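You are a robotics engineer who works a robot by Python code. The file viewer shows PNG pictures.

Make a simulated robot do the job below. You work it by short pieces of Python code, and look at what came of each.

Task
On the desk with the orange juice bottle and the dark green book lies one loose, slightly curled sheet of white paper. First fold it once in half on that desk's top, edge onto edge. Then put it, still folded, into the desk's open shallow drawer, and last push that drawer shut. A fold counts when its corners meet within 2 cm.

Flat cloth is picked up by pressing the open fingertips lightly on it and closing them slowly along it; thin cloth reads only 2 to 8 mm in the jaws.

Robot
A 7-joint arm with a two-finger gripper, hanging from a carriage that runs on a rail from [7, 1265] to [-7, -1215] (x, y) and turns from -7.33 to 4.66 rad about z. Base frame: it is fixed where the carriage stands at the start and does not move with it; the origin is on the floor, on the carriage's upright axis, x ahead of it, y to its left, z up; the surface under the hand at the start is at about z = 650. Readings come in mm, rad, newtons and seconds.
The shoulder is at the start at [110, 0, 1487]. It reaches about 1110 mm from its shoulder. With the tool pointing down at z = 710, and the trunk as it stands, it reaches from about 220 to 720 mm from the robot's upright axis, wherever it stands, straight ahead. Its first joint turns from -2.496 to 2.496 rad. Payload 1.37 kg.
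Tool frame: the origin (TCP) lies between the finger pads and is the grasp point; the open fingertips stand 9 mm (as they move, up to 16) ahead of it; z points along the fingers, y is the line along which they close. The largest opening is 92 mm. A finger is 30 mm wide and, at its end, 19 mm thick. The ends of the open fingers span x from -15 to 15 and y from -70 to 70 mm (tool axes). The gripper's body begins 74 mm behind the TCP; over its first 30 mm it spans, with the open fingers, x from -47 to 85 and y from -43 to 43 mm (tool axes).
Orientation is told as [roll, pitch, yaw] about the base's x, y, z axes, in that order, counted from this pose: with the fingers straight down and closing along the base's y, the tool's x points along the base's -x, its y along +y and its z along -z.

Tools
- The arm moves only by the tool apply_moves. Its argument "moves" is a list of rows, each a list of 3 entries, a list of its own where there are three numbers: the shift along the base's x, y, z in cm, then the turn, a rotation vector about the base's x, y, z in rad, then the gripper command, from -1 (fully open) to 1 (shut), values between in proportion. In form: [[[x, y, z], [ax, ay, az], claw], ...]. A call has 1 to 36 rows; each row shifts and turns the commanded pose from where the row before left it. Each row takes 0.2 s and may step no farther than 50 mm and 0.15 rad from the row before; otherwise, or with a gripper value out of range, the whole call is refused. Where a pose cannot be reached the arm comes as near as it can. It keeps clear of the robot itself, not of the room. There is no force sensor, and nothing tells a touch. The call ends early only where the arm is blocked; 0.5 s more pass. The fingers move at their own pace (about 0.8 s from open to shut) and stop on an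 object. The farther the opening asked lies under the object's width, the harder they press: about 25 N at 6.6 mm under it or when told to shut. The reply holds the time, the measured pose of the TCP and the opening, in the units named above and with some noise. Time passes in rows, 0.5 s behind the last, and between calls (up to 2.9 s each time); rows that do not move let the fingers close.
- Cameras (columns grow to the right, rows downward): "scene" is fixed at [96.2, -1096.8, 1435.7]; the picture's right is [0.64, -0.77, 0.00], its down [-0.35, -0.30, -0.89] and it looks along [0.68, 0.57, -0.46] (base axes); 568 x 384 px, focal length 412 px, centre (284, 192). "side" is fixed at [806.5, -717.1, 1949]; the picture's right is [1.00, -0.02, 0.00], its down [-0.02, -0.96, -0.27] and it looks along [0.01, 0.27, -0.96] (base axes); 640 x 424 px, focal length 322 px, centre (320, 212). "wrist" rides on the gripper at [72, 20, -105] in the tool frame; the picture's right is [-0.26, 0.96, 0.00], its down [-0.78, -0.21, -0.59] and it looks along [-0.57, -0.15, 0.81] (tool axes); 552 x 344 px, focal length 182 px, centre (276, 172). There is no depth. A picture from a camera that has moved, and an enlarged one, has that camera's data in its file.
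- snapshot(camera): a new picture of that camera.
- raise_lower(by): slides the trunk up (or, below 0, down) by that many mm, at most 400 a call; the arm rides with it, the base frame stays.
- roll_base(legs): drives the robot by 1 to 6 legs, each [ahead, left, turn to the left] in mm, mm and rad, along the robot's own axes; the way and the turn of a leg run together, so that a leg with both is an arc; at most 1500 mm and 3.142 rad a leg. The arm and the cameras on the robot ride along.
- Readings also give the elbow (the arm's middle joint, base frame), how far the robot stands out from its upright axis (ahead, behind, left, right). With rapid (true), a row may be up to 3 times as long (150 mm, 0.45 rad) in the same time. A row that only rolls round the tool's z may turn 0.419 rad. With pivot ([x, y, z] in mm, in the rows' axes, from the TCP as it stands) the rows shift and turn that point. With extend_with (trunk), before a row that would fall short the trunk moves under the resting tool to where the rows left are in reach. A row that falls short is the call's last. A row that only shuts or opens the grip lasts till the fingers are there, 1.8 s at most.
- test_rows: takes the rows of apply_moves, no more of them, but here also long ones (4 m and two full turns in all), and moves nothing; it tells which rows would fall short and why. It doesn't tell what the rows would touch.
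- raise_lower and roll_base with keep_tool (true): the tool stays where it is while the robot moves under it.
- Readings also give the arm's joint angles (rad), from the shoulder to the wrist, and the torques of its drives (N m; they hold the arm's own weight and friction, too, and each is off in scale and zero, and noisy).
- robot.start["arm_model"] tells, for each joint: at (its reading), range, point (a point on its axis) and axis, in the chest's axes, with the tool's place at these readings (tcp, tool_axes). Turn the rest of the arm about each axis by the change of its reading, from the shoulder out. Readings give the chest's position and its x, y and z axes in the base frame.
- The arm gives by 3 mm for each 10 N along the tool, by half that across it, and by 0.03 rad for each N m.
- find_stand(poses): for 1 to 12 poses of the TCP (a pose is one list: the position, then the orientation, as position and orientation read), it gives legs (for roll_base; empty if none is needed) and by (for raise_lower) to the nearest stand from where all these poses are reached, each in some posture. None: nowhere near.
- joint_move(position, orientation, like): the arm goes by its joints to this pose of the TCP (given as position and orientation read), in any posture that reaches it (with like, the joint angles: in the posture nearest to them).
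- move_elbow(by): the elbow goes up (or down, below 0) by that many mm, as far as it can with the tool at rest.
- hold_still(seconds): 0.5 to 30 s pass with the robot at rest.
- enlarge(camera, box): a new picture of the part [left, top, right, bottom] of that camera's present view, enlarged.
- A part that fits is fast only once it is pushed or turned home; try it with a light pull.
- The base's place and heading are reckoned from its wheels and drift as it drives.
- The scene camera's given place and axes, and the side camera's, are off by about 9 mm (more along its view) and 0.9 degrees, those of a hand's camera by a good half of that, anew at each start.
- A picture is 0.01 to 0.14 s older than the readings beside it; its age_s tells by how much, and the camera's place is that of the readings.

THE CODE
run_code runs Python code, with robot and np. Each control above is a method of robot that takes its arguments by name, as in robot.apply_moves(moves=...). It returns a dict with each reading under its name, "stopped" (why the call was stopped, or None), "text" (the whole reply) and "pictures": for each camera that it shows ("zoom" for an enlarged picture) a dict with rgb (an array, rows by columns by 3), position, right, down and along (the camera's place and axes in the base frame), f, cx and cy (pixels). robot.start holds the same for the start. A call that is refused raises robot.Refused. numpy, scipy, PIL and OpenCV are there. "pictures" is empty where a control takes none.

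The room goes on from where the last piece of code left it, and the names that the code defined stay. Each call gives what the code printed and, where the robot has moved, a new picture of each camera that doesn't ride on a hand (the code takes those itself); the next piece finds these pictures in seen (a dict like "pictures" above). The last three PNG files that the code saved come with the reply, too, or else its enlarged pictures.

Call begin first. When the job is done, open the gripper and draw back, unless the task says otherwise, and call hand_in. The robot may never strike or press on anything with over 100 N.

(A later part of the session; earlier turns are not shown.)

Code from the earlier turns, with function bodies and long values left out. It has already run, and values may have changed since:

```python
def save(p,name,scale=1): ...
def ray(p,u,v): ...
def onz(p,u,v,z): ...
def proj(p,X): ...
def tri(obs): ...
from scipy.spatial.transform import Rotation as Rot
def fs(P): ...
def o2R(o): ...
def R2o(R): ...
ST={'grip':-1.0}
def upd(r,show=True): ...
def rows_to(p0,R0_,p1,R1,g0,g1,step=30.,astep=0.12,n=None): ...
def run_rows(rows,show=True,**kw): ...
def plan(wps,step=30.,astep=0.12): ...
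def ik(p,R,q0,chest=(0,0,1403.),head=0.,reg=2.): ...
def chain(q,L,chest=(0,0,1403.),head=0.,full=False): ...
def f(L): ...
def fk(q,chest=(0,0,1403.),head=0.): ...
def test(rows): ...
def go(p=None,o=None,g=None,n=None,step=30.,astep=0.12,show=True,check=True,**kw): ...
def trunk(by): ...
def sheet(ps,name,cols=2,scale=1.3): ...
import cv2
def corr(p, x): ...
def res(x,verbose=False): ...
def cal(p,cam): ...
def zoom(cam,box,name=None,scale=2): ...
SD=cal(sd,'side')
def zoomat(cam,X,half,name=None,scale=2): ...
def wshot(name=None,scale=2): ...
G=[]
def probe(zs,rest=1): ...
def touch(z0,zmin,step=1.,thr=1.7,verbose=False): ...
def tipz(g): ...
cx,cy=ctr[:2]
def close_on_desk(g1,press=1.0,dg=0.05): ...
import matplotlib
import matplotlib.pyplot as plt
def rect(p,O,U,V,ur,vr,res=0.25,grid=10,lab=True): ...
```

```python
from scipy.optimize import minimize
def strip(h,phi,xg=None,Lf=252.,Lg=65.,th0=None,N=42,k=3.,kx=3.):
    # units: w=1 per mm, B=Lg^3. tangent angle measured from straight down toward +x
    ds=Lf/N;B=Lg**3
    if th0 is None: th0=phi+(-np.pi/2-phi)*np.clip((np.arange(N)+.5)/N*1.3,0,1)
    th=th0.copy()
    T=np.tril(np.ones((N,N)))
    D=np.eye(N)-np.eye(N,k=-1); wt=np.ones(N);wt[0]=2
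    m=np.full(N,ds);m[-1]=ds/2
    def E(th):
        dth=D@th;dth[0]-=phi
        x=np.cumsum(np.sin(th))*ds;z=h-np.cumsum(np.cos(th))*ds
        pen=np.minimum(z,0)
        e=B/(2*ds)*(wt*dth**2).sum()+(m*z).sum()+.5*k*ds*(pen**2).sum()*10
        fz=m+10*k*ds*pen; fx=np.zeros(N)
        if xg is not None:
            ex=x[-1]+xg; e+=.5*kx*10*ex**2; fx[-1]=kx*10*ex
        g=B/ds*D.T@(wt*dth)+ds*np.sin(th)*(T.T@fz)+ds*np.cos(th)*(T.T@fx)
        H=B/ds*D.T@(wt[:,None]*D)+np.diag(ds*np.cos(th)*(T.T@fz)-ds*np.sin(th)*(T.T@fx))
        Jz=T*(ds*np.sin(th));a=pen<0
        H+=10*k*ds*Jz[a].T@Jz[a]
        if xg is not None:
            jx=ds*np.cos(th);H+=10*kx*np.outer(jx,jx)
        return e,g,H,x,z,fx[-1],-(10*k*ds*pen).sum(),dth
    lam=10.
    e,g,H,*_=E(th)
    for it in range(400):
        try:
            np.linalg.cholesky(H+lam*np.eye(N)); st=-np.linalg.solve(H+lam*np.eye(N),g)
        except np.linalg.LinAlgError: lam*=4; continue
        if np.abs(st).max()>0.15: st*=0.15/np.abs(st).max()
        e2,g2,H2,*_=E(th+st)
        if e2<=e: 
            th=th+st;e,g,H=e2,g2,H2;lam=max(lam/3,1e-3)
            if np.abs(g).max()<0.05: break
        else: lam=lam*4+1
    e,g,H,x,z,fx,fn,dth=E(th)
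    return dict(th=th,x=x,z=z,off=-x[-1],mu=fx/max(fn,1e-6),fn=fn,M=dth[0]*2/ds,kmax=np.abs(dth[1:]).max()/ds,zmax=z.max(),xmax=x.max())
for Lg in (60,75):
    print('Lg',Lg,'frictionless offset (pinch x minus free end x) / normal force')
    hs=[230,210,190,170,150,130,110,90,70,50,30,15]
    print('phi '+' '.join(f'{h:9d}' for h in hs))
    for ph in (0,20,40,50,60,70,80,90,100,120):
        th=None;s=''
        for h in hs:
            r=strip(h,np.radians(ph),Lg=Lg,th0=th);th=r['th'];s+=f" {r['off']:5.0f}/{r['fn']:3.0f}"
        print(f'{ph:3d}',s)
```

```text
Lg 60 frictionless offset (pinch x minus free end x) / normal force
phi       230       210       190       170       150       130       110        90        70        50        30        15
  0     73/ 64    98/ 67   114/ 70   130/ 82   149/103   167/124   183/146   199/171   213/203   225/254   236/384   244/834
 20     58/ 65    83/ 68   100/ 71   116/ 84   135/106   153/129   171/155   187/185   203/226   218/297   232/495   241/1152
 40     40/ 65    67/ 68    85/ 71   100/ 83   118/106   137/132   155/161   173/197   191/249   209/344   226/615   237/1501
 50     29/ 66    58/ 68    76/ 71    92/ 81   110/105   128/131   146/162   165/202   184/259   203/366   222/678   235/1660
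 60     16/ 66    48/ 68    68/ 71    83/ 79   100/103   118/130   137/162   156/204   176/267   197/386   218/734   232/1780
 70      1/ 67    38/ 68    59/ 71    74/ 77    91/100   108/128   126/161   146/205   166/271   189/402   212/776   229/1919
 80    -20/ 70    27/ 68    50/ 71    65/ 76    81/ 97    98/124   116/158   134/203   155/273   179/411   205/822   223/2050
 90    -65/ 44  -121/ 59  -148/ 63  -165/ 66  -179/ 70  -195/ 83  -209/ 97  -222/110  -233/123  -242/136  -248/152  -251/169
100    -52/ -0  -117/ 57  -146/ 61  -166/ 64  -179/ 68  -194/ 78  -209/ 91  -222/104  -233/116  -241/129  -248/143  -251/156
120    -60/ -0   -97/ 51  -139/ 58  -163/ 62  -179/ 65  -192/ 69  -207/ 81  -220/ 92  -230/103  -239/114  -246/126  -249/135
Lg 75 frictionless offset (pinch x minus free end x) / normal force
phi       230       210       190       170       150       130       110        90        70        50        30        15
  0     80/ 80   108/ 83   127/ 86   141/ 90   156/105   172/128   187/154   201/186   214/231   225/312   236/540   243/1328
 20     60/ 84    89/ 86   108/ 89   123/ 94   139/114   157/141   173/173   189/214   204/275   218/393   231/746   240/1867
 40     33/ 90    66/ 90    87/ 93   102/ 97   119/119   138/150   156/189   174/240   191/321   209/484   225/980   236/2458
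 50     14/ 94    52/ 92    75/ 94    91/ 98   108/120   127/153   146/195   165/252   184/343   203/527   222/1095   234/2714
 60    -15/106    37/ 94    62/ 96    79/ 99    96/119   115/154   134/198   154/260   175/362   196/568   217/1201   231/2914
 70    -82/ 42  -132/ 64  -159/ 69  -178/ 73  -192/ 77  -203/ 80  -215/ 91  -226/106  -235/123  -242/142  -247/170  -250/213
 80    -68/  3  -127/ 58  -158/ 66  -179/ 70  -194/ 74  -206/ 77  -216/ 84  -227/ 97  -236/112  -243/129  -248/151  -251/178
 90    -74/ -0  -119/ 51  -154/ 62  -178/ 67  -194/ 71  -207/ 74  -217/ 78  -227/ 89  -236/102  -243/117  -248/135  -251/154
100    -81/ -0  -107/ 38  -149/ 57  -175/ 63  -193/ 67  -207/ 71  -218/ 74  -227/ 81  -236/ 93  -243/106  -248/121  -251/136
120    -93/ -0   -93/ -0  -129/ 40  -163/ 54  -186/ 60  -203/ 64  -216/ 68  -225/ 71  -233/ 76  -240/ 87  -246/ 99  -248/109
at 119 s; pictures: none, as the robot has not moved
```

```python
for Lg,Lf in ((65,252),):
  for xg in (20,50,80):
    print('Lg',Lg,'xg',xg,'mu needed (+: sheet wants to slide away from robot)/normal')
    hs=[210,190,170,150,130,110,90,70,50,30,15]
    print('phi '+' '.join(f'{h:9d}' for h in hs))
    th=None; init={}
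    for ph in (120,100,90,80,70,60,50,30,0):
        s='';th=init.get('th')
        if th is None:
            for p_ in (60,70,80,90,100,110): th=strip(210,np.radians(p_),xg,Lf,Lg,th)['th']
        for i,h in enumerate(hs):
            r=strip(h,np.radians(ph),xg,Lf,Lg,th0=th);th=r['th'];s+=f" {r['mu']:5.2f}/{r['fn']:3.0f}"
            if i==0: init['th']=th
        print(f'{ph:3d}',s, round(1/r['kmax'],1),round(r['zmax']))
```

```text
Lg 65 xg 20 mu needed (+: sheet wants to slide away from robot)/normal
phi       210       190       170       150       130       110        90        70        50        30        15
120  40706299.57/ -0  0.38/ 52  0.02/ 81 -0.13/ 96 -0.19/121 -0.19/157 -0.16/197 -0.12/238 -0.06/280  0.01/318  0.06/341 22.9 52
100   0.62/ 36 -0.00/ 80 -0.16/ 97 -0.24/114 -0.24/149 -0.21/189 -0.17/231 -0.12/276 -0.05/319  0.02/358  0.08/380 21.1 48
 90   0.19/ 58 -0.10/ 90 -0.23/104 -0.28/126 -0.26/164 -0.22/205 -0.18/250 -0.12/295 -0.04/340  0.03/377  0.10/399 20.3 46
 80   0.01/ 76 -0.17/ 99 -0.28/111 -0.30/140 -0.27/179 -0.23/222 -0.17/268 -0.11/315 -0.04/359  0.05/397  0.11/417 19.6 44
 70  -0.10/ 89 -0.24/107 -0.32/119 -0.31/154 -0.27/195 -0.23/239 -0.17/286 -0.10/335 -0.02/379  0.06/416  0.13/434 18.9 43
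 60  -0.17/101 -0.29/114 -0.35/129 -0.32/168 -0.28/210 -0.23/256 -0.16/305 -0.09/354 -0.01/399  0.07/434  0.15/451 18.3 41
 50  -0.22/111 -0.33/120 -0.37/141 -0.33/182 -0.28/226 -0.22/273 -0.16/323 -0.08/372 -0.00/417  0.09/451  0.16/466 17.7 40
 30  -0.30/127 -0.39/134 -0.38/166 -0.33/209 -0.27/256 -0.21/307 -0.14/358 -0.06/408  0.03/451  0.13/481  0.20/492 16.6 38
  0  -0.36/149 -0.42/158 -0.37/199 -0.31/247 -0.25/297 -0.18/351 -0.10/405 -0.01/453  0.08/492  0.18/514  0.17/715 14.9 36
Lg 65 xg 50 mu needed (+: sheet wants to slide away from robot)/normal
phi       210       190       170       150       130       110        90        70        50        30        15
120  60758853.81/ -0  4.91/ 11  0.53/ 55  0.17/ 76 -0.01/105 -0.08/147 -0.10/194 -0.08/247 -0.03/303  0.04/358  0.10/392 20.9 47
100  53840443.58/ -0  0.58/ 48  0.11/ 75 -0.07/ 95 -0.14/135 -0.16/181 -0.15/234 -0.10/292 -0.04/353  0.04/409  0.12/441 19.2 44
 90   5.54/  8  0.26/ 62 -0.02/ 83 -0.15/109 -0.19/151 -0.19/200 -0.16/255 -0.11/316 -0.04/379  0.05/434  0.13/466 18.4 42
 80   0.92/ 33  0.07/ 74 -0.12/ 91 -0.21/123 -0.22/168 -0.21/218 -0.17/277 -0.11/340 -0.03/404  0.06/460  0.14/489 17.7 40
 70   0.32/ 53 -0.06/ 84 -0.21/ 99 -0.25/138 -0.25/185 -0.22/238 -0.18/299 -0.11/364 -0.03/430  0.07/484  0.15/512 17.0 39
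 60   0.07/ 69 -0.16/ 92 -0.27/111 -0.28/153 -0.27/202 -0.23/258 -0.18/321 -0.10/389 -0.02/455  0.08/508  0.17/533 16.4 37
 50  -0.07/ 82 -0.24/ 99 -0.31/123 -0.31/169 -0.28/219 -0.24/278 -0.18/343 -0.10/413 -0.01/479  0.10/530  0.18/553 15.9 36
 30  -0.24/103 -0.35/113 -0.36/150 -0.34/199 -0.29/254 -0.24/318 -0.16/387 -0.08/459  0.02/524  0.13/571  0.22/587 15.0 34
  0  -0.36/125 -0.43/139 -0.39/187 -0.34/242 -0.29/304 -0.22/373 -0.14/447 -0.04/520  0.06/580  0.18/616  0.26/669 14.0 32
Lg 65 xg 80 mu needed (+: sheet wants to slide away from robot)/normal
phi       210       190       170       150       130       110        90        70        50        30        15
120  88765257.57/ -0 88765265.81/ -0  4.41/ 18  1.01/ 52  0.43/ 81  0.13/127  0.01/182 -0.02/249 -0.00/328  0.07/410  0.14/463 18.7 42
100  78886901.91/ -0 78886899.45/ -0  1.02/ 47  0.40/ 71  0.08/112 -0.05/163 -0.10/226 -0.09/303 -0.03/391  0.06/478  0.14/529 17.1 39
 90  73930759.16/ -0  3.12/ 20  0.59/ 58  0.19/ 83 -0.03/129 -0.12/183 -0.14/250 -0.10/332 -0.04/425  0.06/512  0.15/562 16.4 37
 80  69029297.80/ -0  1.20/ 37  0.32/ 68  0.03/ 98 -0.12/146 -0.17/204 -0.16/276 -0.12/362 -0.04/458  0.06/546  0.16/594 15.7 36
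 70  64221865.63/ -0  0.58/ 52  0.13/ 76 -0.09/113 -0.18/164 -0.20/225 -0.18/302 -0.13/393 -0.04/492  0.07/580  0.17/624 15.2 34
 60   3.37/ 15  0.26/ 64 -0.02/ 85 -0.17/129 -0.23/182 -0.23/248 -0.20/328 -0.13/424 -0.03/526  0.08/612  0.18/653 14.7 33
 50   0.89/ 37  0.06/ 74 -0.14/ 97 -0.24/145 -0.27/201 -0.25/271 -0.20/356 -0.13/456 -0.03/558  0.10/643  0.20/680 14.2 32
 30   0.07/ 69 -0.18/ 90 -0.29/124 -0.32/177 -0.31/240 -0.27/317 -0.21/410 -0.12/517 -0.01/622  0.12/699  0.23/726 13.3 30
  0  -0.26/ 99 -0.38/113 -0.40/163 -0.38/223 -0.33/297 -0.27/385 -0.19/488 -0.09/601  0.04/701  0.18/763  0.29/773 12.5 28
at 119 s; pictures: none, as the robot has not moved
```

```python
def Rl(phi_deg,yaw=0.0):
    # lean forward by phi, fingers closing in the fore-aft plane, camera on the +y side
    return Rot.from_euler('z',yaw).as_matrix()@Rot.from_euler('y',-np.radians(phi_deg)).as_matrix()@o2R([0,0,-np.pi/2])
def tcp_for(pt,R,y=0.,z=7.): return np.array(pt,float)-R[:,1]*y-R[:,2]*z
path=[(570,795,78),(640,805,78),(660,860,65),(680,950,40),(690,1030,15),(700,1062,0),(740,1030,20),(760,1000,50),(780,950,80),(780,910,90),(760,870,70),(750,850,50),(745,830,25),(745,810,0),(745,810,-12)]
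for dz in (60,0,-60,-110):
    q=np.array([-0.3,0.2,0.3,0.3,0.5,-0.3,1.3]);s=''
    for x,z,ph in path:
        R=Rl(ph);q,e=ik(tcp_for([x,22,z],R),R,q,(0,0,1403+dz));pts=fk(q,(0,0,1403+dz))[2]
        s+=f' {e:.0f}'
        if x<=640: print('   ',q.round(2),pts[4:].round(0).tolist())
    print(dz,s)
```

```text
[-0.14 -0.09  0.01  0.34  0.47  0.11  1.16] [[74.0, -5.0, 1262.0], [56.0, -8.0, 1197.0], [39.0, -12.0, 1131.0], [43.0, -12.0, 1063.0], [70.0, -8.0, 1000.0], [115.0, -2.0, 950.0], [174.0, 6.0, 917.0], [227.0, 14.0, 888.0], [290.0, 19.0, 861.0], [355.0, 22.0, 841.0], [413.0, 22.0, 828.0]]
    [-0.12 -0.03  0.01  0.31  0.47  0.09  1.16] [[97.0, -2.0, 1259.0], [90.0, -3.0, 1191.0], [84.0, -6.0, 1123.0], [98.0, -6.0, 1057.0], [131.0, -3.0, 997.0], [180.0, 2.0, 951.0], [242.0, 9.0, 921.0], [296.0, 15.0, 895.0], [359.0, 20.0, 870.0], [425.0, 22.0, 851.0], [483.0, 22.0, 838.0]]
60  0 0 0 0 0 23 0 0 0 0 0 0 0 0 34
    [-0.04 -0.12 -0.04  0.42  0.37  0.02  1.14] [[61.0, -2.0, 1206.0], [36.0, -0.0, 1142.0], [11.0, 4.0, 1079.0], [14.0, 9.0, 1011.0], [45.0, 13.0, 950.0], [98.0, 17.0, 907.0], [164.0, 19.0, 889.0], [222.0, 20.0, 873.0], [288.0, 21.0, 856.0], [355.0, 22.0, 841.0], [413.0, 22.0, 828.0]]
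    [ 0.   -0.06 -0.05  0.39  0.35 -0.    1.12] [[84.0, 0.0, 1201.0], [71.0, 3.0, 1134.0], [58.0, 10.0, 1067.0], [71.0, 16.0, 1000.0], [109.0, 20.0, 944.0], [165.0, 22.0, 906.0], [232.0, 22.0, 892.0], [291.0, 22.0, 879.0], [358.0, 22.0, 865.0], [425.0, 22.0, 851.0], [483.0, 22.0, 838.0]]
0  0 0 0 0 0 64 0 0 0 0 0 0 0 0 14
    [ 0.   -0.15 -0.09  0.49  0.25 -0.06  1.15] [[51.0, 0.0, 1149.0], [22.0, 6.0, 1087.0], [-6.0, 18.0, 1026.0], [-3.0, 28.0, 959.0], [33.0, 34.0, 901.0], [91.0, 35.0, 866.0], [159.0, 31.0, 862.0], [220.0, 27.0, 859.0], [287.0, 24.0, 852.0], [355.0, 22.0, 841.0], [413.0, 22.0, 828.0]]
    [ 0.04 -0.09 -0.1   0.46  0.22 -0.08  1.14] [[75.0, 2.0, 1142.0], [59.0, 9.0, 1076.0], [42.0, 24.0, 1012.0], [57.0, 35.0, 946.0], [99.0, 41.0, 893.0], [161.0, 41.0, 864.0], [229.0, 35.0, 864.0], [289.0, 29.0, 865.0], [357.0, 24.0, 860.0], [425.0, 22.0, 851.0], [483.0, 22.0, 838.0]]
-60  0 0 0 0 19 96 0 0 0 0 0 0 0 0 0
    [-0.02 -0.16 -0.13  0.54  0.15 -0.12  1.18] [[47.0, -1.0, 1100.0], [15.0, 7.0, 1040.0], [-15.0, 24.0, 982.0], [-10.0, 39.0, 915.0], [30.0, 48.0, 860.0], [92.0, 48.0, 833.0], [159.0, 39.0, 841.0], [219.0, 31.0, 847.0], [287.0, 25.0, 848.0], [355.0, 22.0, 841.0], [413.0, 22.0, 828.0]]
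    [ 0.03 -0.09 -0.14  0.51  0.12 -0.14  1.18] [[72.0, 1.0, 1093.0], [53.0, 11.0, 1028.0], [36.0, 30.0, 965.0], [52.0, 46.0, 901.0], [99.0, 54.0, 852.0], [164.0, 53.0, 830.0], [230.0, 42.0, 842.0], [289.0, 33.0, 853.0], [357.0, 26.0, 856.0], [425.0, 22.0, 851.0], [483.0, 22.0, 838.0]]
-110  0 0 0 0 43 120 19 0 0 0 0 0 0 0 0
at 119 s; pictures: none, as the robot has not moved
```

```python
go([815,22,830],[0,0,-np.pi/2],show=False)
go([815,22,809.3],step=4)
go([746,22,809.3],step=6)
go([746,22,830],show=False)
go([760,22,930],show=False)
w=wshot('a.png'); pc=zoomat('scene',[730,22,800],150,'b.png'); ps=zoom('side',[245,70,365,150],'c.png')
```

```text
t 121.5 p [815.4, 21.8, 811.6] o [0.0, -0.002, -1.57] w 89.7 q [-0.183, 0.471, 0.103, 0.012, 0.031, -0.487, 1.55] elb [599.2, 26.9, 1135.8] stopped None
t 124.4 p [747.4, 22.4, 812.3] o [0.0, 0.0, -1.572] w 90.1 q [-0.82, 0.51, 0.527, -0.059, 0.037, -0.438, 1.328] elb [548.5, 71.8, 1163.0] stopped None
at 127 s; pictures: scene, side, a.png, b.png, c.png
```

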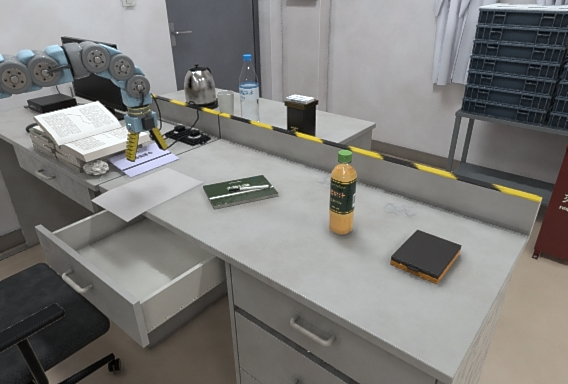

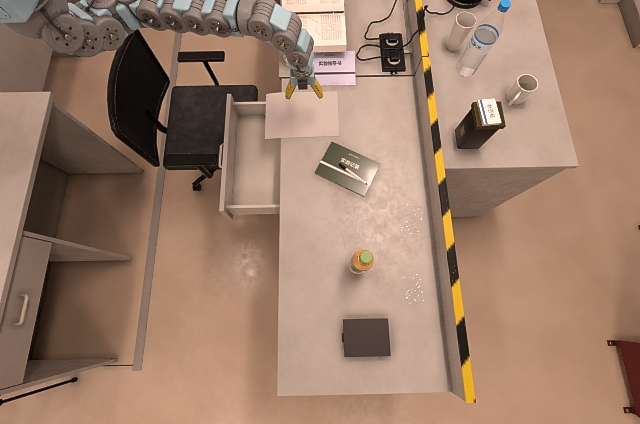

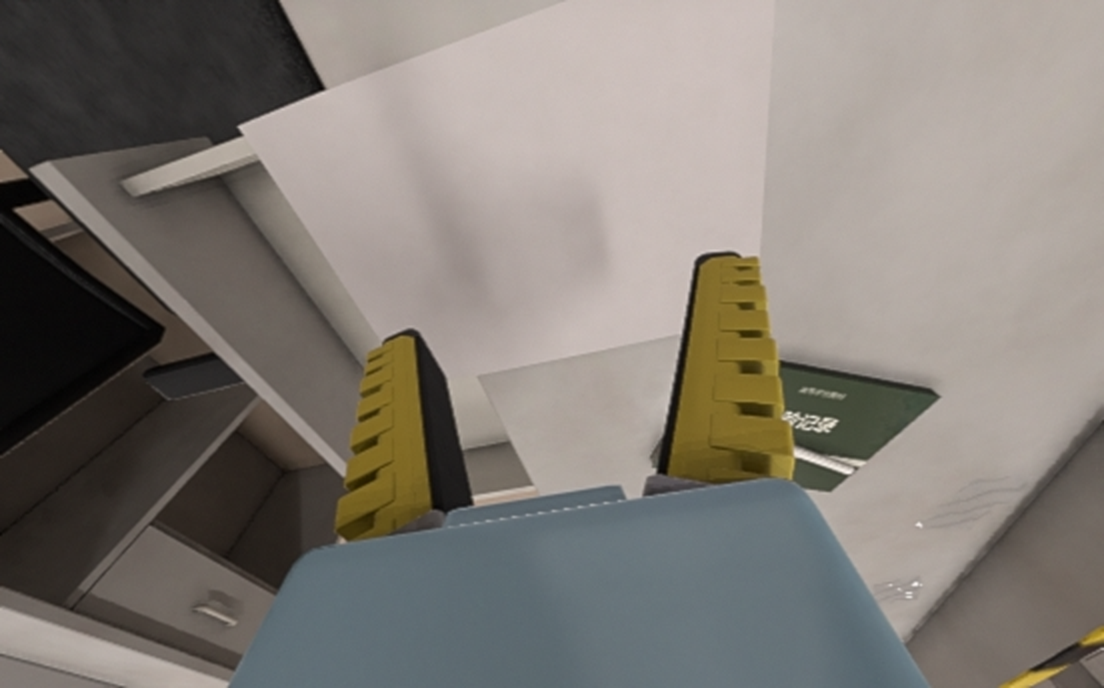

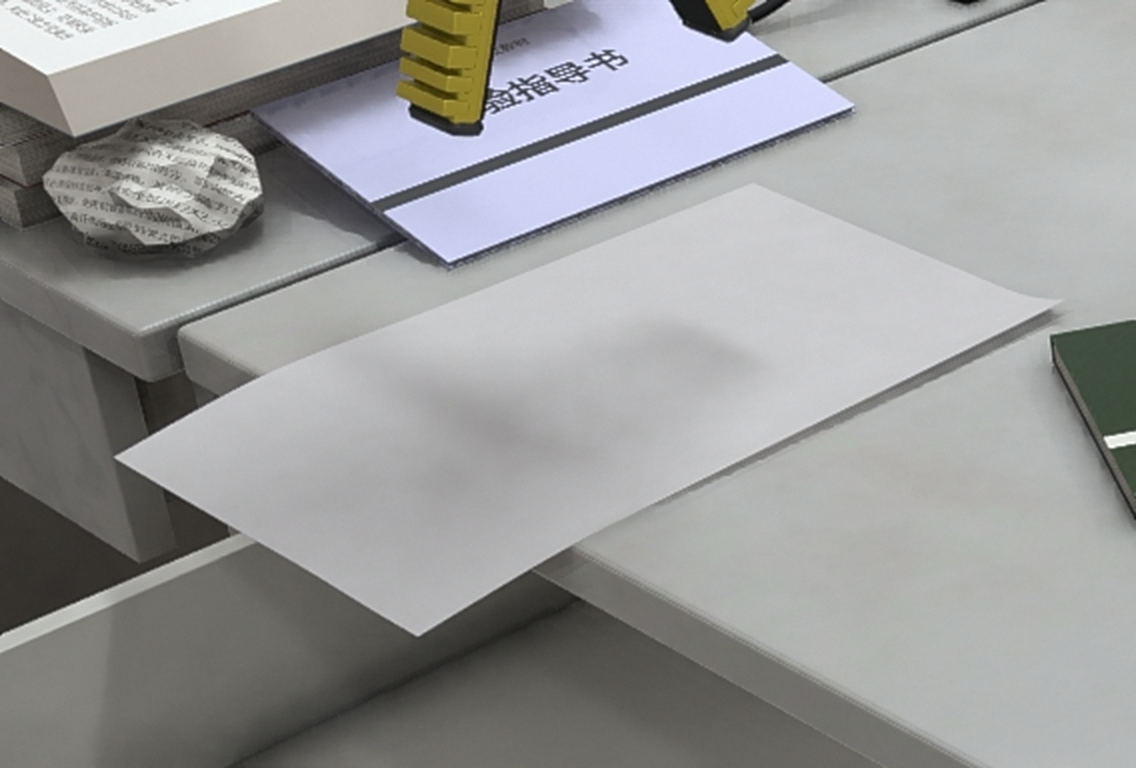

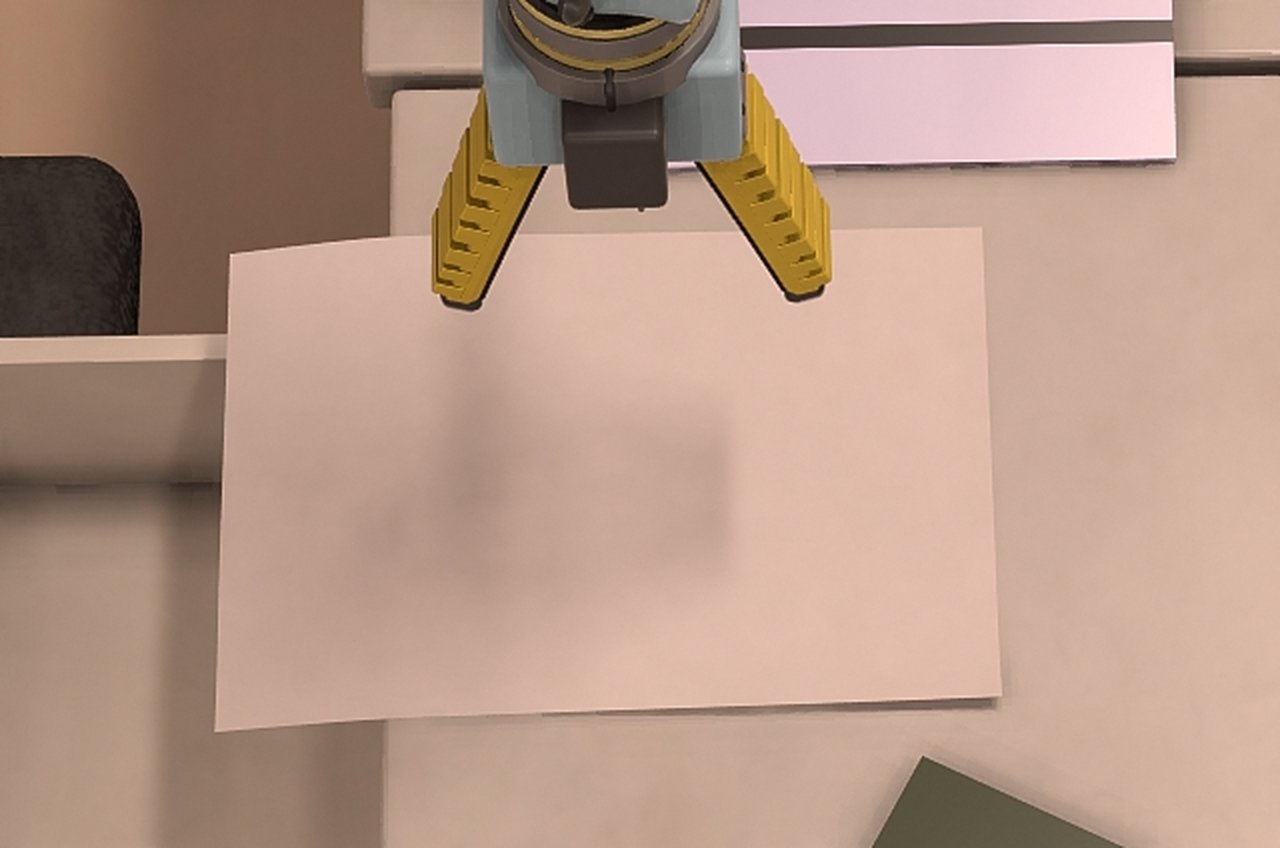

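```python
P={'NL':tri([(pc,114/2,458/2),(ps,230/2,254/2)])[0],'NR':tri([(pc,418/2,636/2),(ps,216/2,732/2)])[0],'FL':tri([(pc,752/2,183/2),(ps,982/2,227/2)])[0],'FR':tri([(pc,1064/2,301/2),(ps,1002/2,696/2)])[0]}
print(P)
d=P['FL']+P['FR']-P['NL']-P['NR']; ang=np.arctan2(d[1],d[0]); d2=P['NL']+P['FL']-P['NR']-P['FR']; print(ang,np.arctan2(-d2[0],d2[1]))
go(g=-0.7,n=2,show=False)
trunk(190)
def pgo(x,z,phi,y=None,g=None,yaw=None,**kw):
    y=PY if y is None else y; yaw=PYAW if yaw is None else yaw
    R=Rl(phi,yaw); return go(tcp_for([x,y,z],R),R,g,**kw)
PY=float((P['NL'][1]+P['NR'][1])/2); PYAW=-0.006
pgo(700,940,35)
if not ST['bad']: pgo(600,900,65)
```

```text
{'NL': array([597.2, 126.5, 789.4]), 'NR': array([596.3, -83.4, 790.8]), 'FL': array([893.4, 124.2, 798.8]), 'FR': array([892.4, -83.9, 805. ])}
-0.004727298906698689 -0.004545423241059191
t 130.9 p [758.9, 22.3, 929.1] o [0.001, -0.003, -1.571] w 78.0 q [-0.62, 0.466, 0.386, -0.052, 0.126, -0.414, 1.386] elb [562.6, 58.2, 1293.2] stopped None
[-1.4, 0.5, 1471.7] [-390.0, 191.0]
t 134.8 p [696.9, 20.7, 948.1] o [0.608, 0.002, -1.574] w 78.0 q [-0.229, 0.065, 0.293, 0.485, 0.41, -0.503, 1.976] elb [351.4, -66.4, 1093.8] stopped None
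t 136.2 p [593.5, 20.6, 904.6] o [1.134, 0.001, -1.574] w 78.0 q [-0.264, -0.117, 0.171, 0.506, -0.318, -0.218, 2.288] elb [150.8, -58.8, 1008.4] stopped None
at 136 s; pictures: scene, side
```

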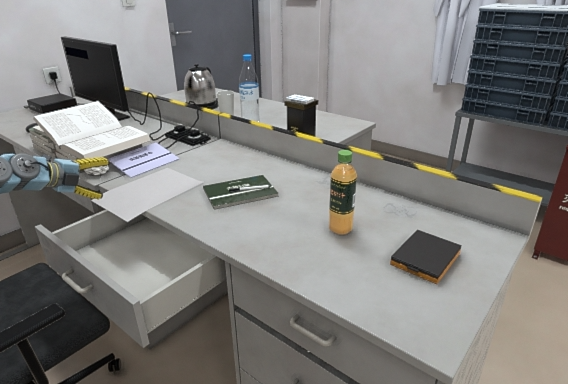

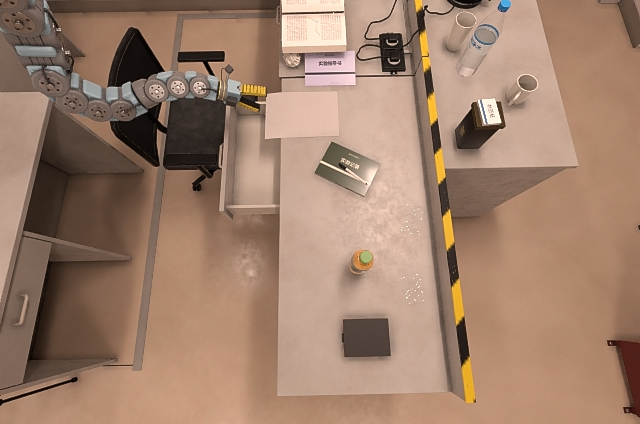

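```python
def armpts():
    r=ST['r']; return fk(r['joint angles'],r['chest position'],r['robot x, y, heading'][2])[2]
pgo(575,850,69,g=-0.5); print(armpts()[4:].round(0).tolist())
pgo(575,799,70,step=15); print(armpts()[4:].round(0).tolist())
w=wshot('a.png'); pc=zoomat('scene',[570,22,800],130,'b.png')
```

```text
t 137.1 p [567.8, 19.2, 852.8] o [1.201, -0.001, -1.576] w 69.6 q [-0.159, -0.119, 0.031, 0.447, -0.565, -0.094, 2.239] elb [115.1, -12.5, 983.2] stopped None
[[64.0, -8.0, 1275.0], [41.0, -14.0, 1211.0], [18.0, -22.0, 1148.0], [24.0, -25.0, 1080.0], [59.0, -22.0, 1021.0], [116.0, -14.0, 984.0], [182.0, -2.0, 974.0], [241.0, 8.0, 966.0], [308.0, 16.0, 951.0], [373.0, 19.0, 931.0], [429.0, 19.0, 910.0]]
t 138.4 p [568.9, 21.3, 802.6] o [1.216, -0.001, -1.577] w 69.6 q [0.012, -0.098, -0.049, 0.377, -0.679, -0.002, 2.149] elb [121.2, 24.5, 970.9] stopped None
[[72.0, -0.0, 1273.0], [52.0, 4.0, 1208.0], [32.0, 10.0, 1143.0], [38.0, 17.0, 1075.0], [68.0, 21.0, 1014.0], [119.0, 23.0, 969.0], [183.0, 23.0, 945.0], [240.0, 22.0, 924.0], [304.0, 22.0, 900.0], [368.0, 21.0, 876.0], [424.0, 21.0, 855.0]]
at 138 s; pictures: scene, side, a.png, b.png
```

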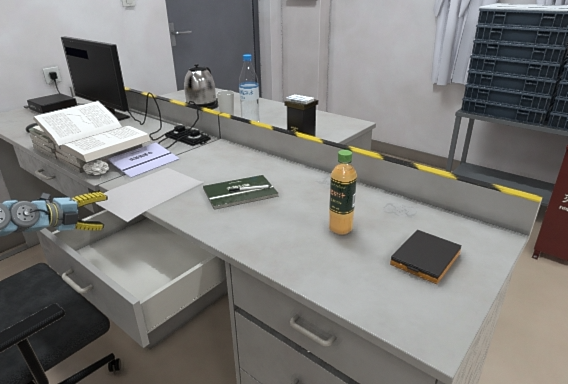

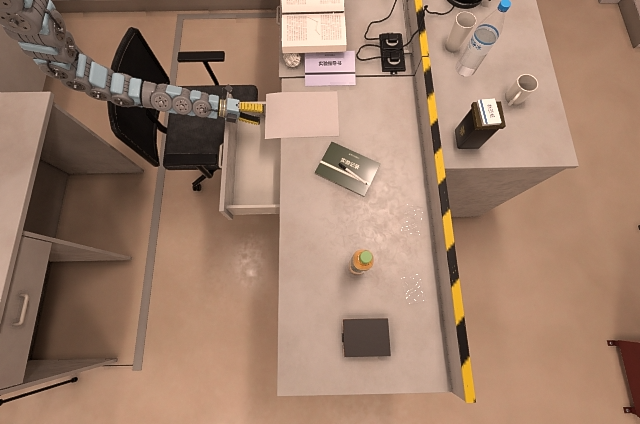

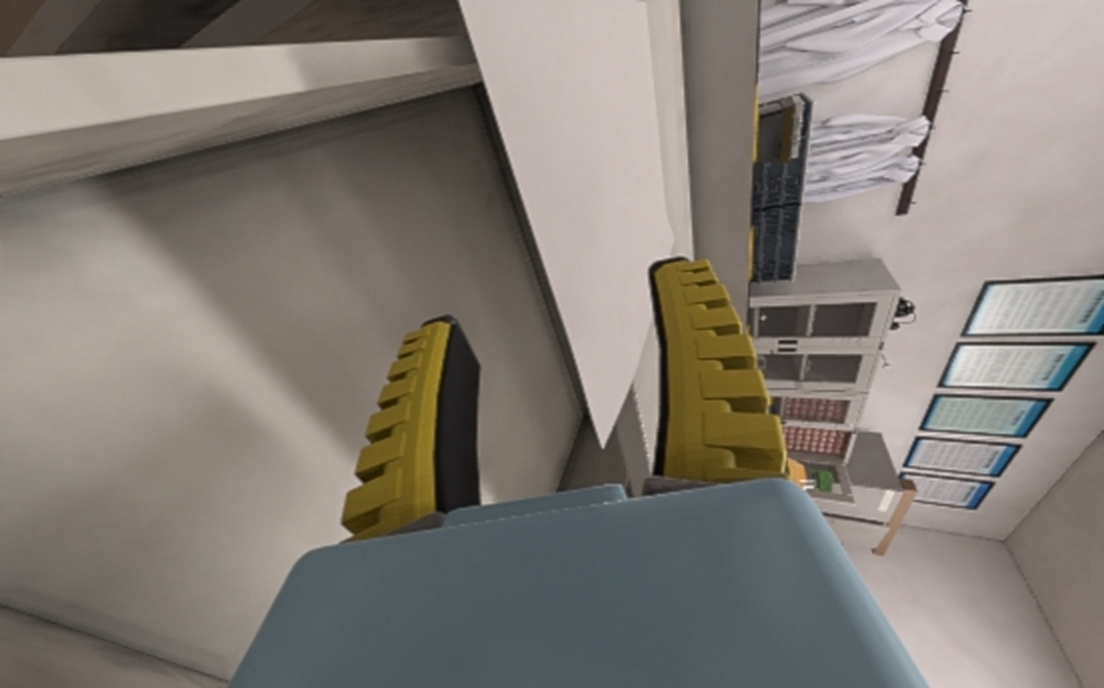

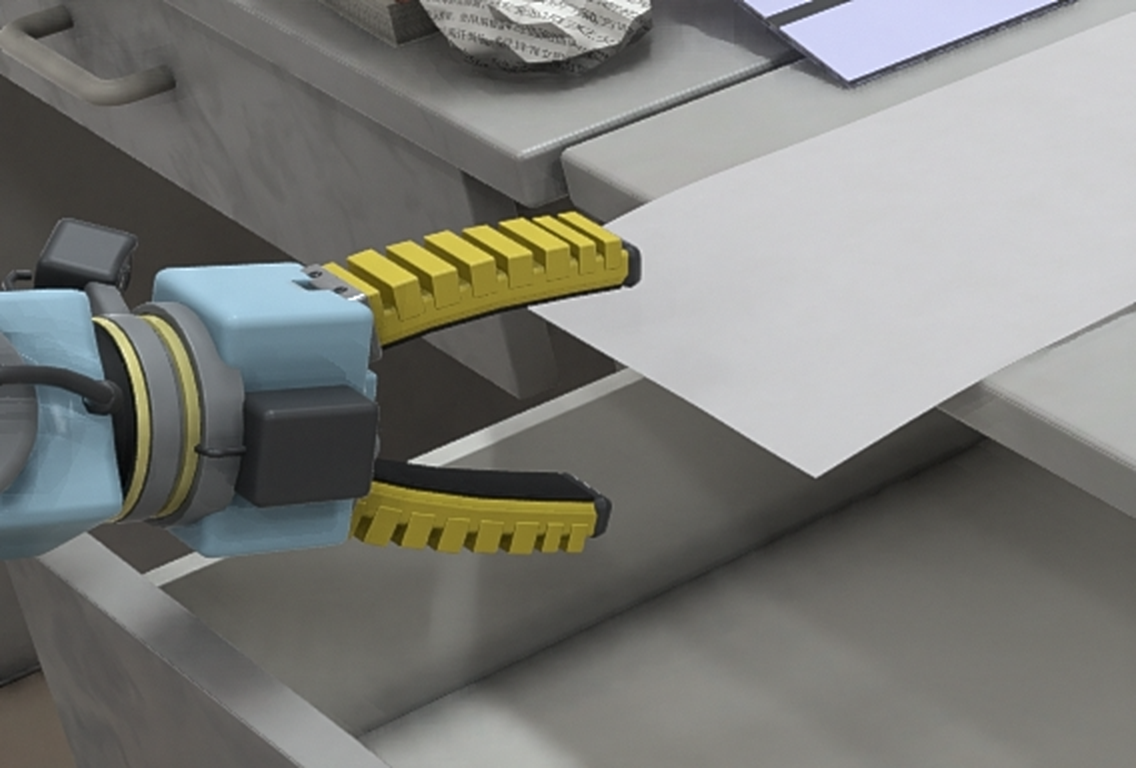

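```python
pgo(645,797,70,step=12)
w=wshot('a.png')
pgo(645,803,70,g=0.3,n=6)
pgo(645,805,70,g=0.85,n=5)
pgo(645,806,70,g=1,n=3)
go(g=1,n=2)
w=wshot('b.png'); pc=zoomat('scene',[680,22,800],130,'c.png')
```

```text
t 140.0 p [639.2, 20.9, 800.4] o [1.225, 0.003, -1.578] w 69.6 q [0.044, -0.031, -0.054, 0.326, -0.654, 0.005, 2.114] elb [188.4, 23.2, 968.2] stopped None
t 141.4 p [638.8, 22.2, 808.4] o [1.222, 0.004, -1.575] w 33.1 q [0.017, -0.033, -0.045, 0.335, -0.641, -0.005, 2.122] elb [189.6, 22.5, 967.9] stopped None
t 143.8 p [639.0, 21.4, 809.5] o [1.223, 0.004, -1.575] w 8.3 q [0.009, -0.035, -0.042, 0.337, -0.634, -0.009, 2.126] elb [185.9, 21.5, 969.1] stopped None
!! time: 145.6
position: [639.9, 20.8, 809.5]
orientation: [1.222, 0.002, -1.575]
width: 0.0
joint angles: [0.002, -0.035, -0.037, 0.339, -0.628, -0.012, 2.129]
joint torques: [0.23, 12.84, -1.07, 8.32, 0.03, 2.69, 0.04]
elbow: [184.5, 20.5, 965.9]
joints allow a turn about the tool's z of: [4.189, -6.283]
trunk travel left (down, up): [-389.0, 192.0]
robot x, y, heading: [4.2, -1.9, -0.001]
stands out: [659.0, 140.0, 120.0, 123.0]
chest position: [1.2, -0.2, 1472.9]
chest axes: [[1.0, 0.0, 0.0], [0.0, 1.0, 0.0002], [0.0, -0.0002, 1.0]]
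stopped in row 3: the arm was blocked; the commanded pose is now the measured one
t 145.6 p [639.9, 20.8, 809.5] o [1.222, 0.002, -1.575] w 0.0 q [0.002, -0.035, -0.037, 0.339, -0.628, -0.012, 2.129] elb [184.5, 20.5, 965.9] stopped stopped in row 3: the arm was blocked; the commanded pose is now the measured one
t 146.7 p [639.2, 19.0, 810.3] o [1.225, 0.002, -1.578] w 0.0 q [0.005, -0.037, -0.038, 0.34, -0.628, -0.01, 2.128] elb [186.7, 18.3, 969.5] stopped None
at 149 s; pictures: scene, side, a.png, b.png, c.png
```

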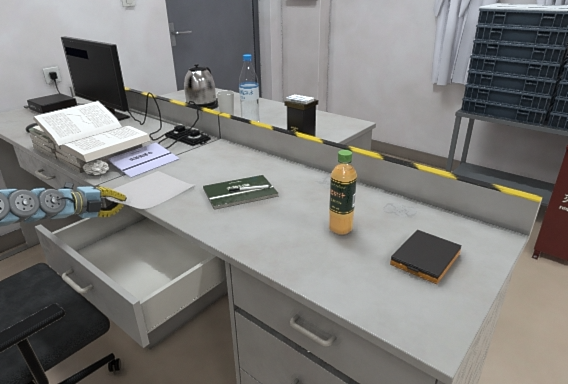

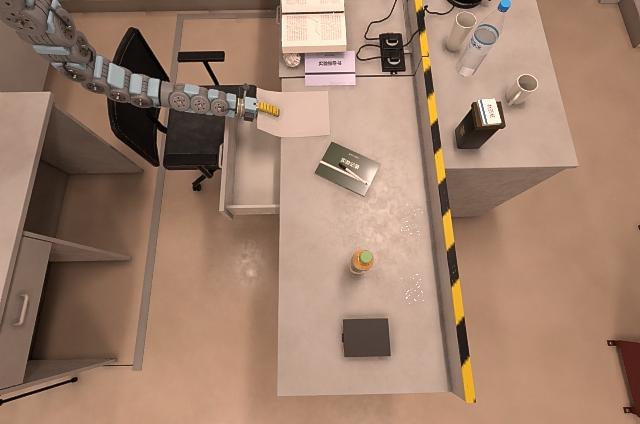

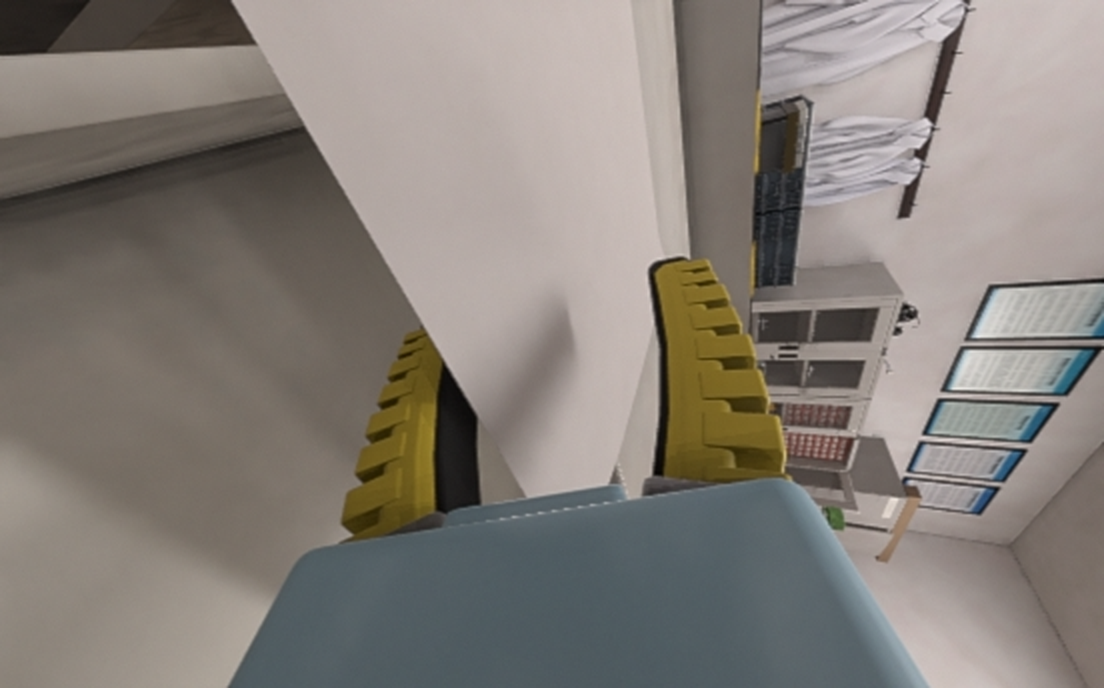

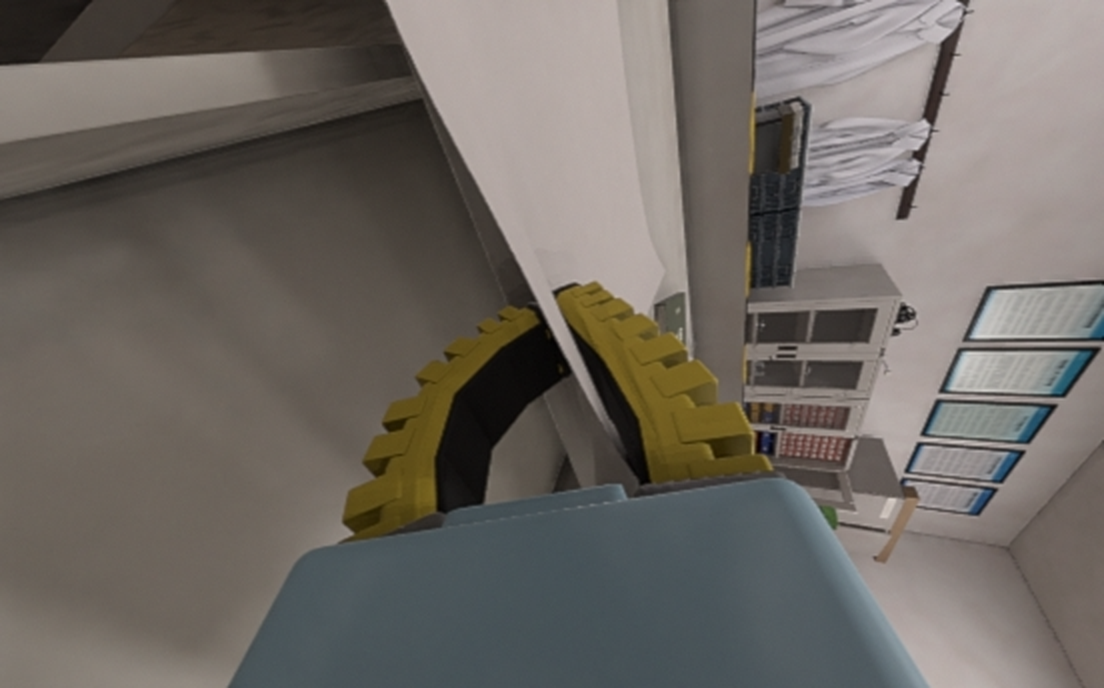

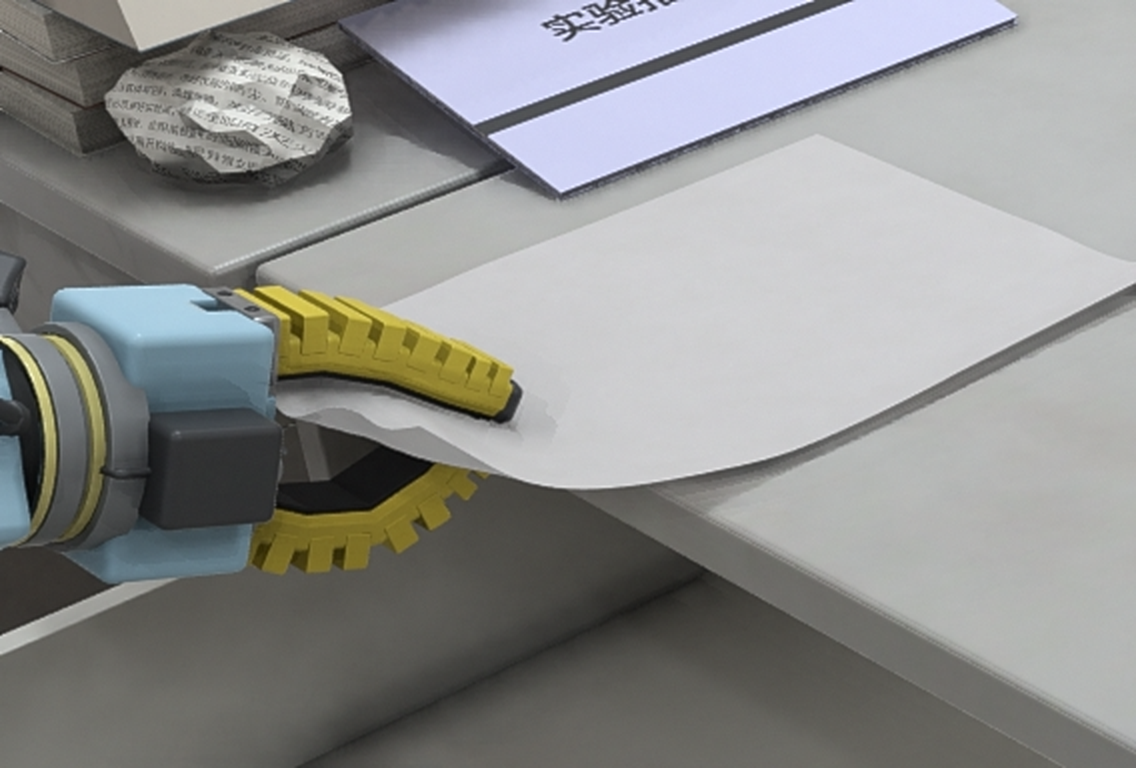

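```python
w=wshot('a.png'); pc=zoomat('scene',[620,0,815],80,'b.png'); ps=zoom('side',[235,70,355,150],'c.png')
print(onz(SD,330,92,800))
```

```text
[863.265 121.029 800.   ]
at 159 s; pictures: a.png, b.png, c.png
```

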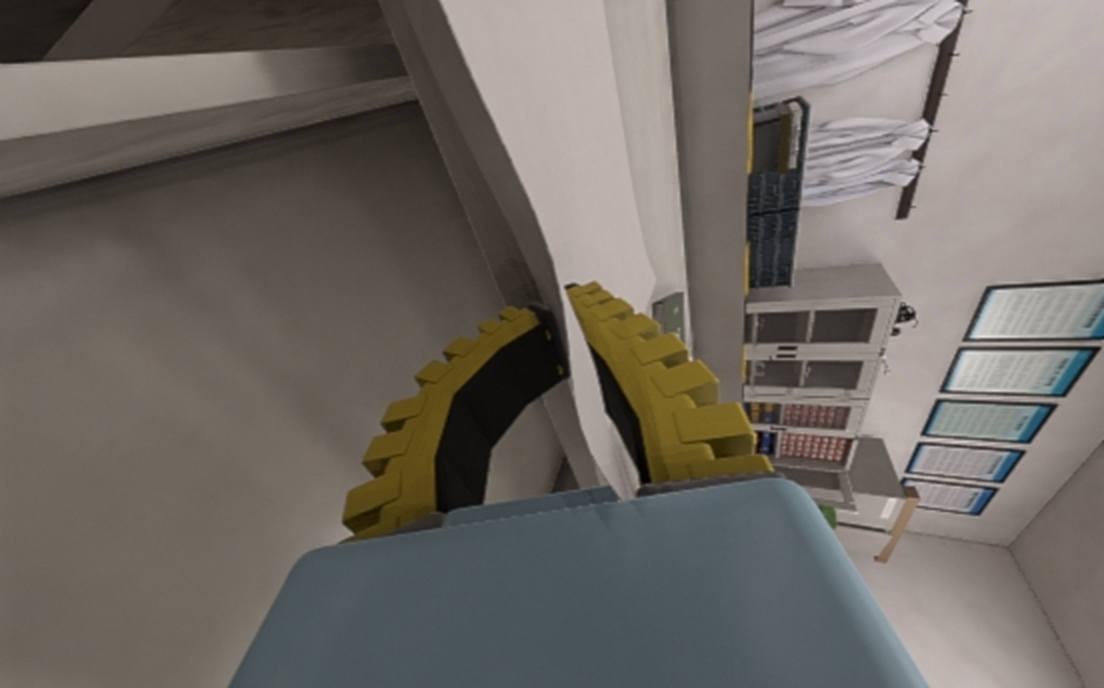

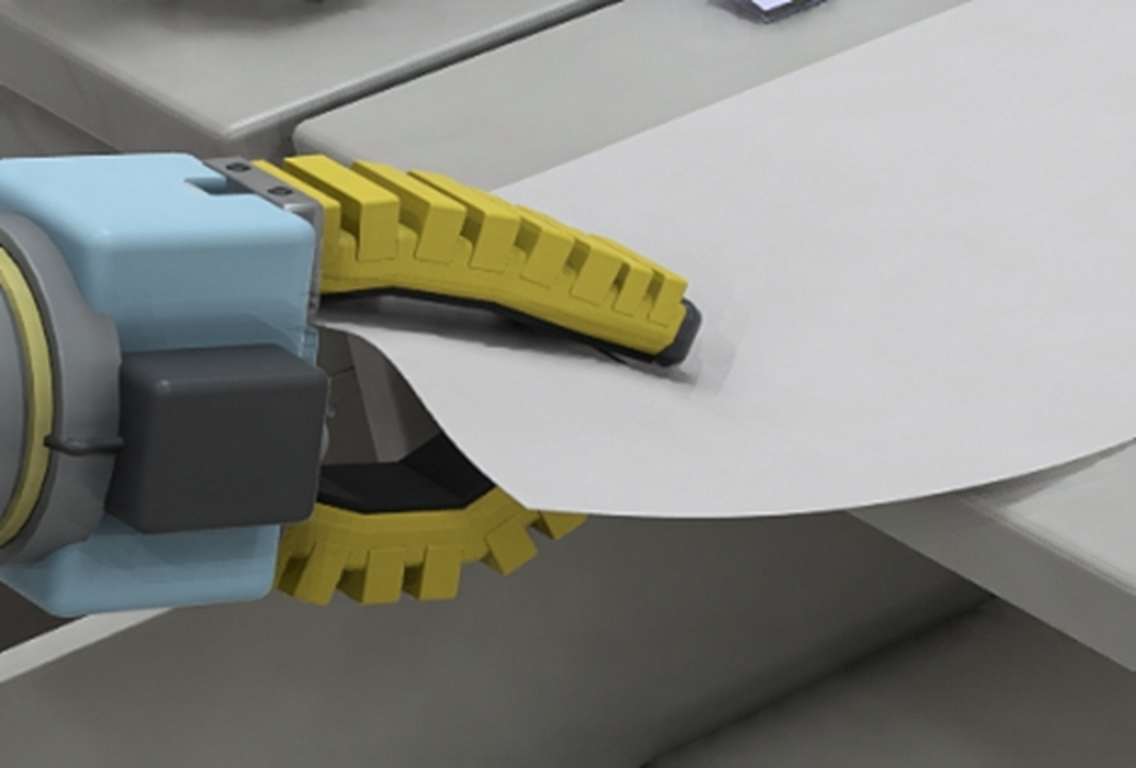

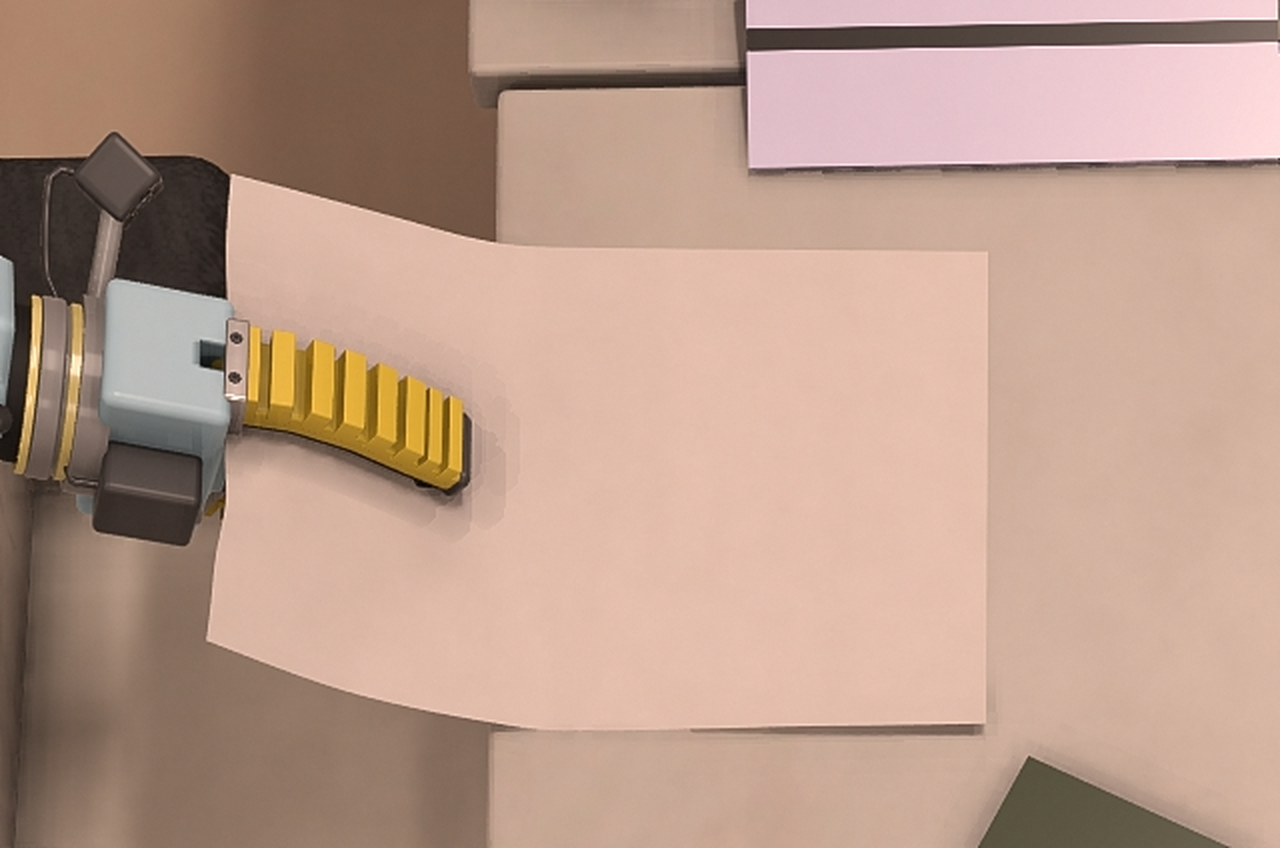

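```python
A=[];B=[]
def look():
    A.append(zoom('side',[235,70,355,150])); B.append(wshot())
look()
pgo(655,835,66,step=10); look()
r=robot.hold_still(seconds=1.0); upd(r); look()
r=robot.hold_still(seconds=1.0); upd(r); look()
sheet(A,'a.png',2,1.1); sheet(B,'b.png',2,1.2)
```

```text
!! time: 166.9
position: [637.0, 17.9, 813.1]
orientation: [1.215, 0.003, -1.575]
width: 2.7
joint angles: [-0.024, -0.038, -0.023, 0.347, -0.6, -0.023, 2.142]
joint torques: [-0.44, 7.69, -0.75, 11.1, 0.01, -0.09, -0.02]
elbow: [185.2, 13.3, 966.1]
joints allow a turn about the tool's z of: [4.189, -6.283]
trunk travel left (down, up): [-389.0, 192.0]
robot x, y, heading: [4.2, -1.9, -0.001]
stands out: [657.0, 140.0, 117.0, 124.0]
chest position: [1.0, -0.4, 1473.0]
chest axes: [[1.0, 0.0, -0.0002], [0.0, 1.0, -0.0001], [0.0002, 0.0001, 1.0]]
stopped in row 2: the arm was blocked; the commanded pose is now the measured one
t 166.9 p [637.0, 17.9, 813.1] o [1.215, 0.003, -1.575] w 2.7 q [-0.024, -0.038, -0.023, 0.347, -0.6, -0.023, 2.142] elb [185.2, 13.3, 966.1] stopped stopped in row 2: the arm was blocked; the commanded pose is now the measured one
t 169.9 p [637.1, 18.2, 813.3] o [1.209, 0.005, -1.578] w 1.2 q [-0.035, -0.04, -0.019, 0.351, -0.595, -0.028, 2.145] elb [185.2, 14.0, 970.7] stopped the arm was blocked; the commanded pose is now the measured one
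t 173.5 p [636.4, 18.1, 815.0] o [1.196, 0.0, -1.582] w 3.7 q [-0.056, -0.042, -0.012, 0.356, -0.579, -0.042, 2.15] elb [182.9, 5.6, 972.4] stopped the arm was blocked; the commanded pose is now the measured one
at 175 s; pictures: scene, side, a.png, b.png
```

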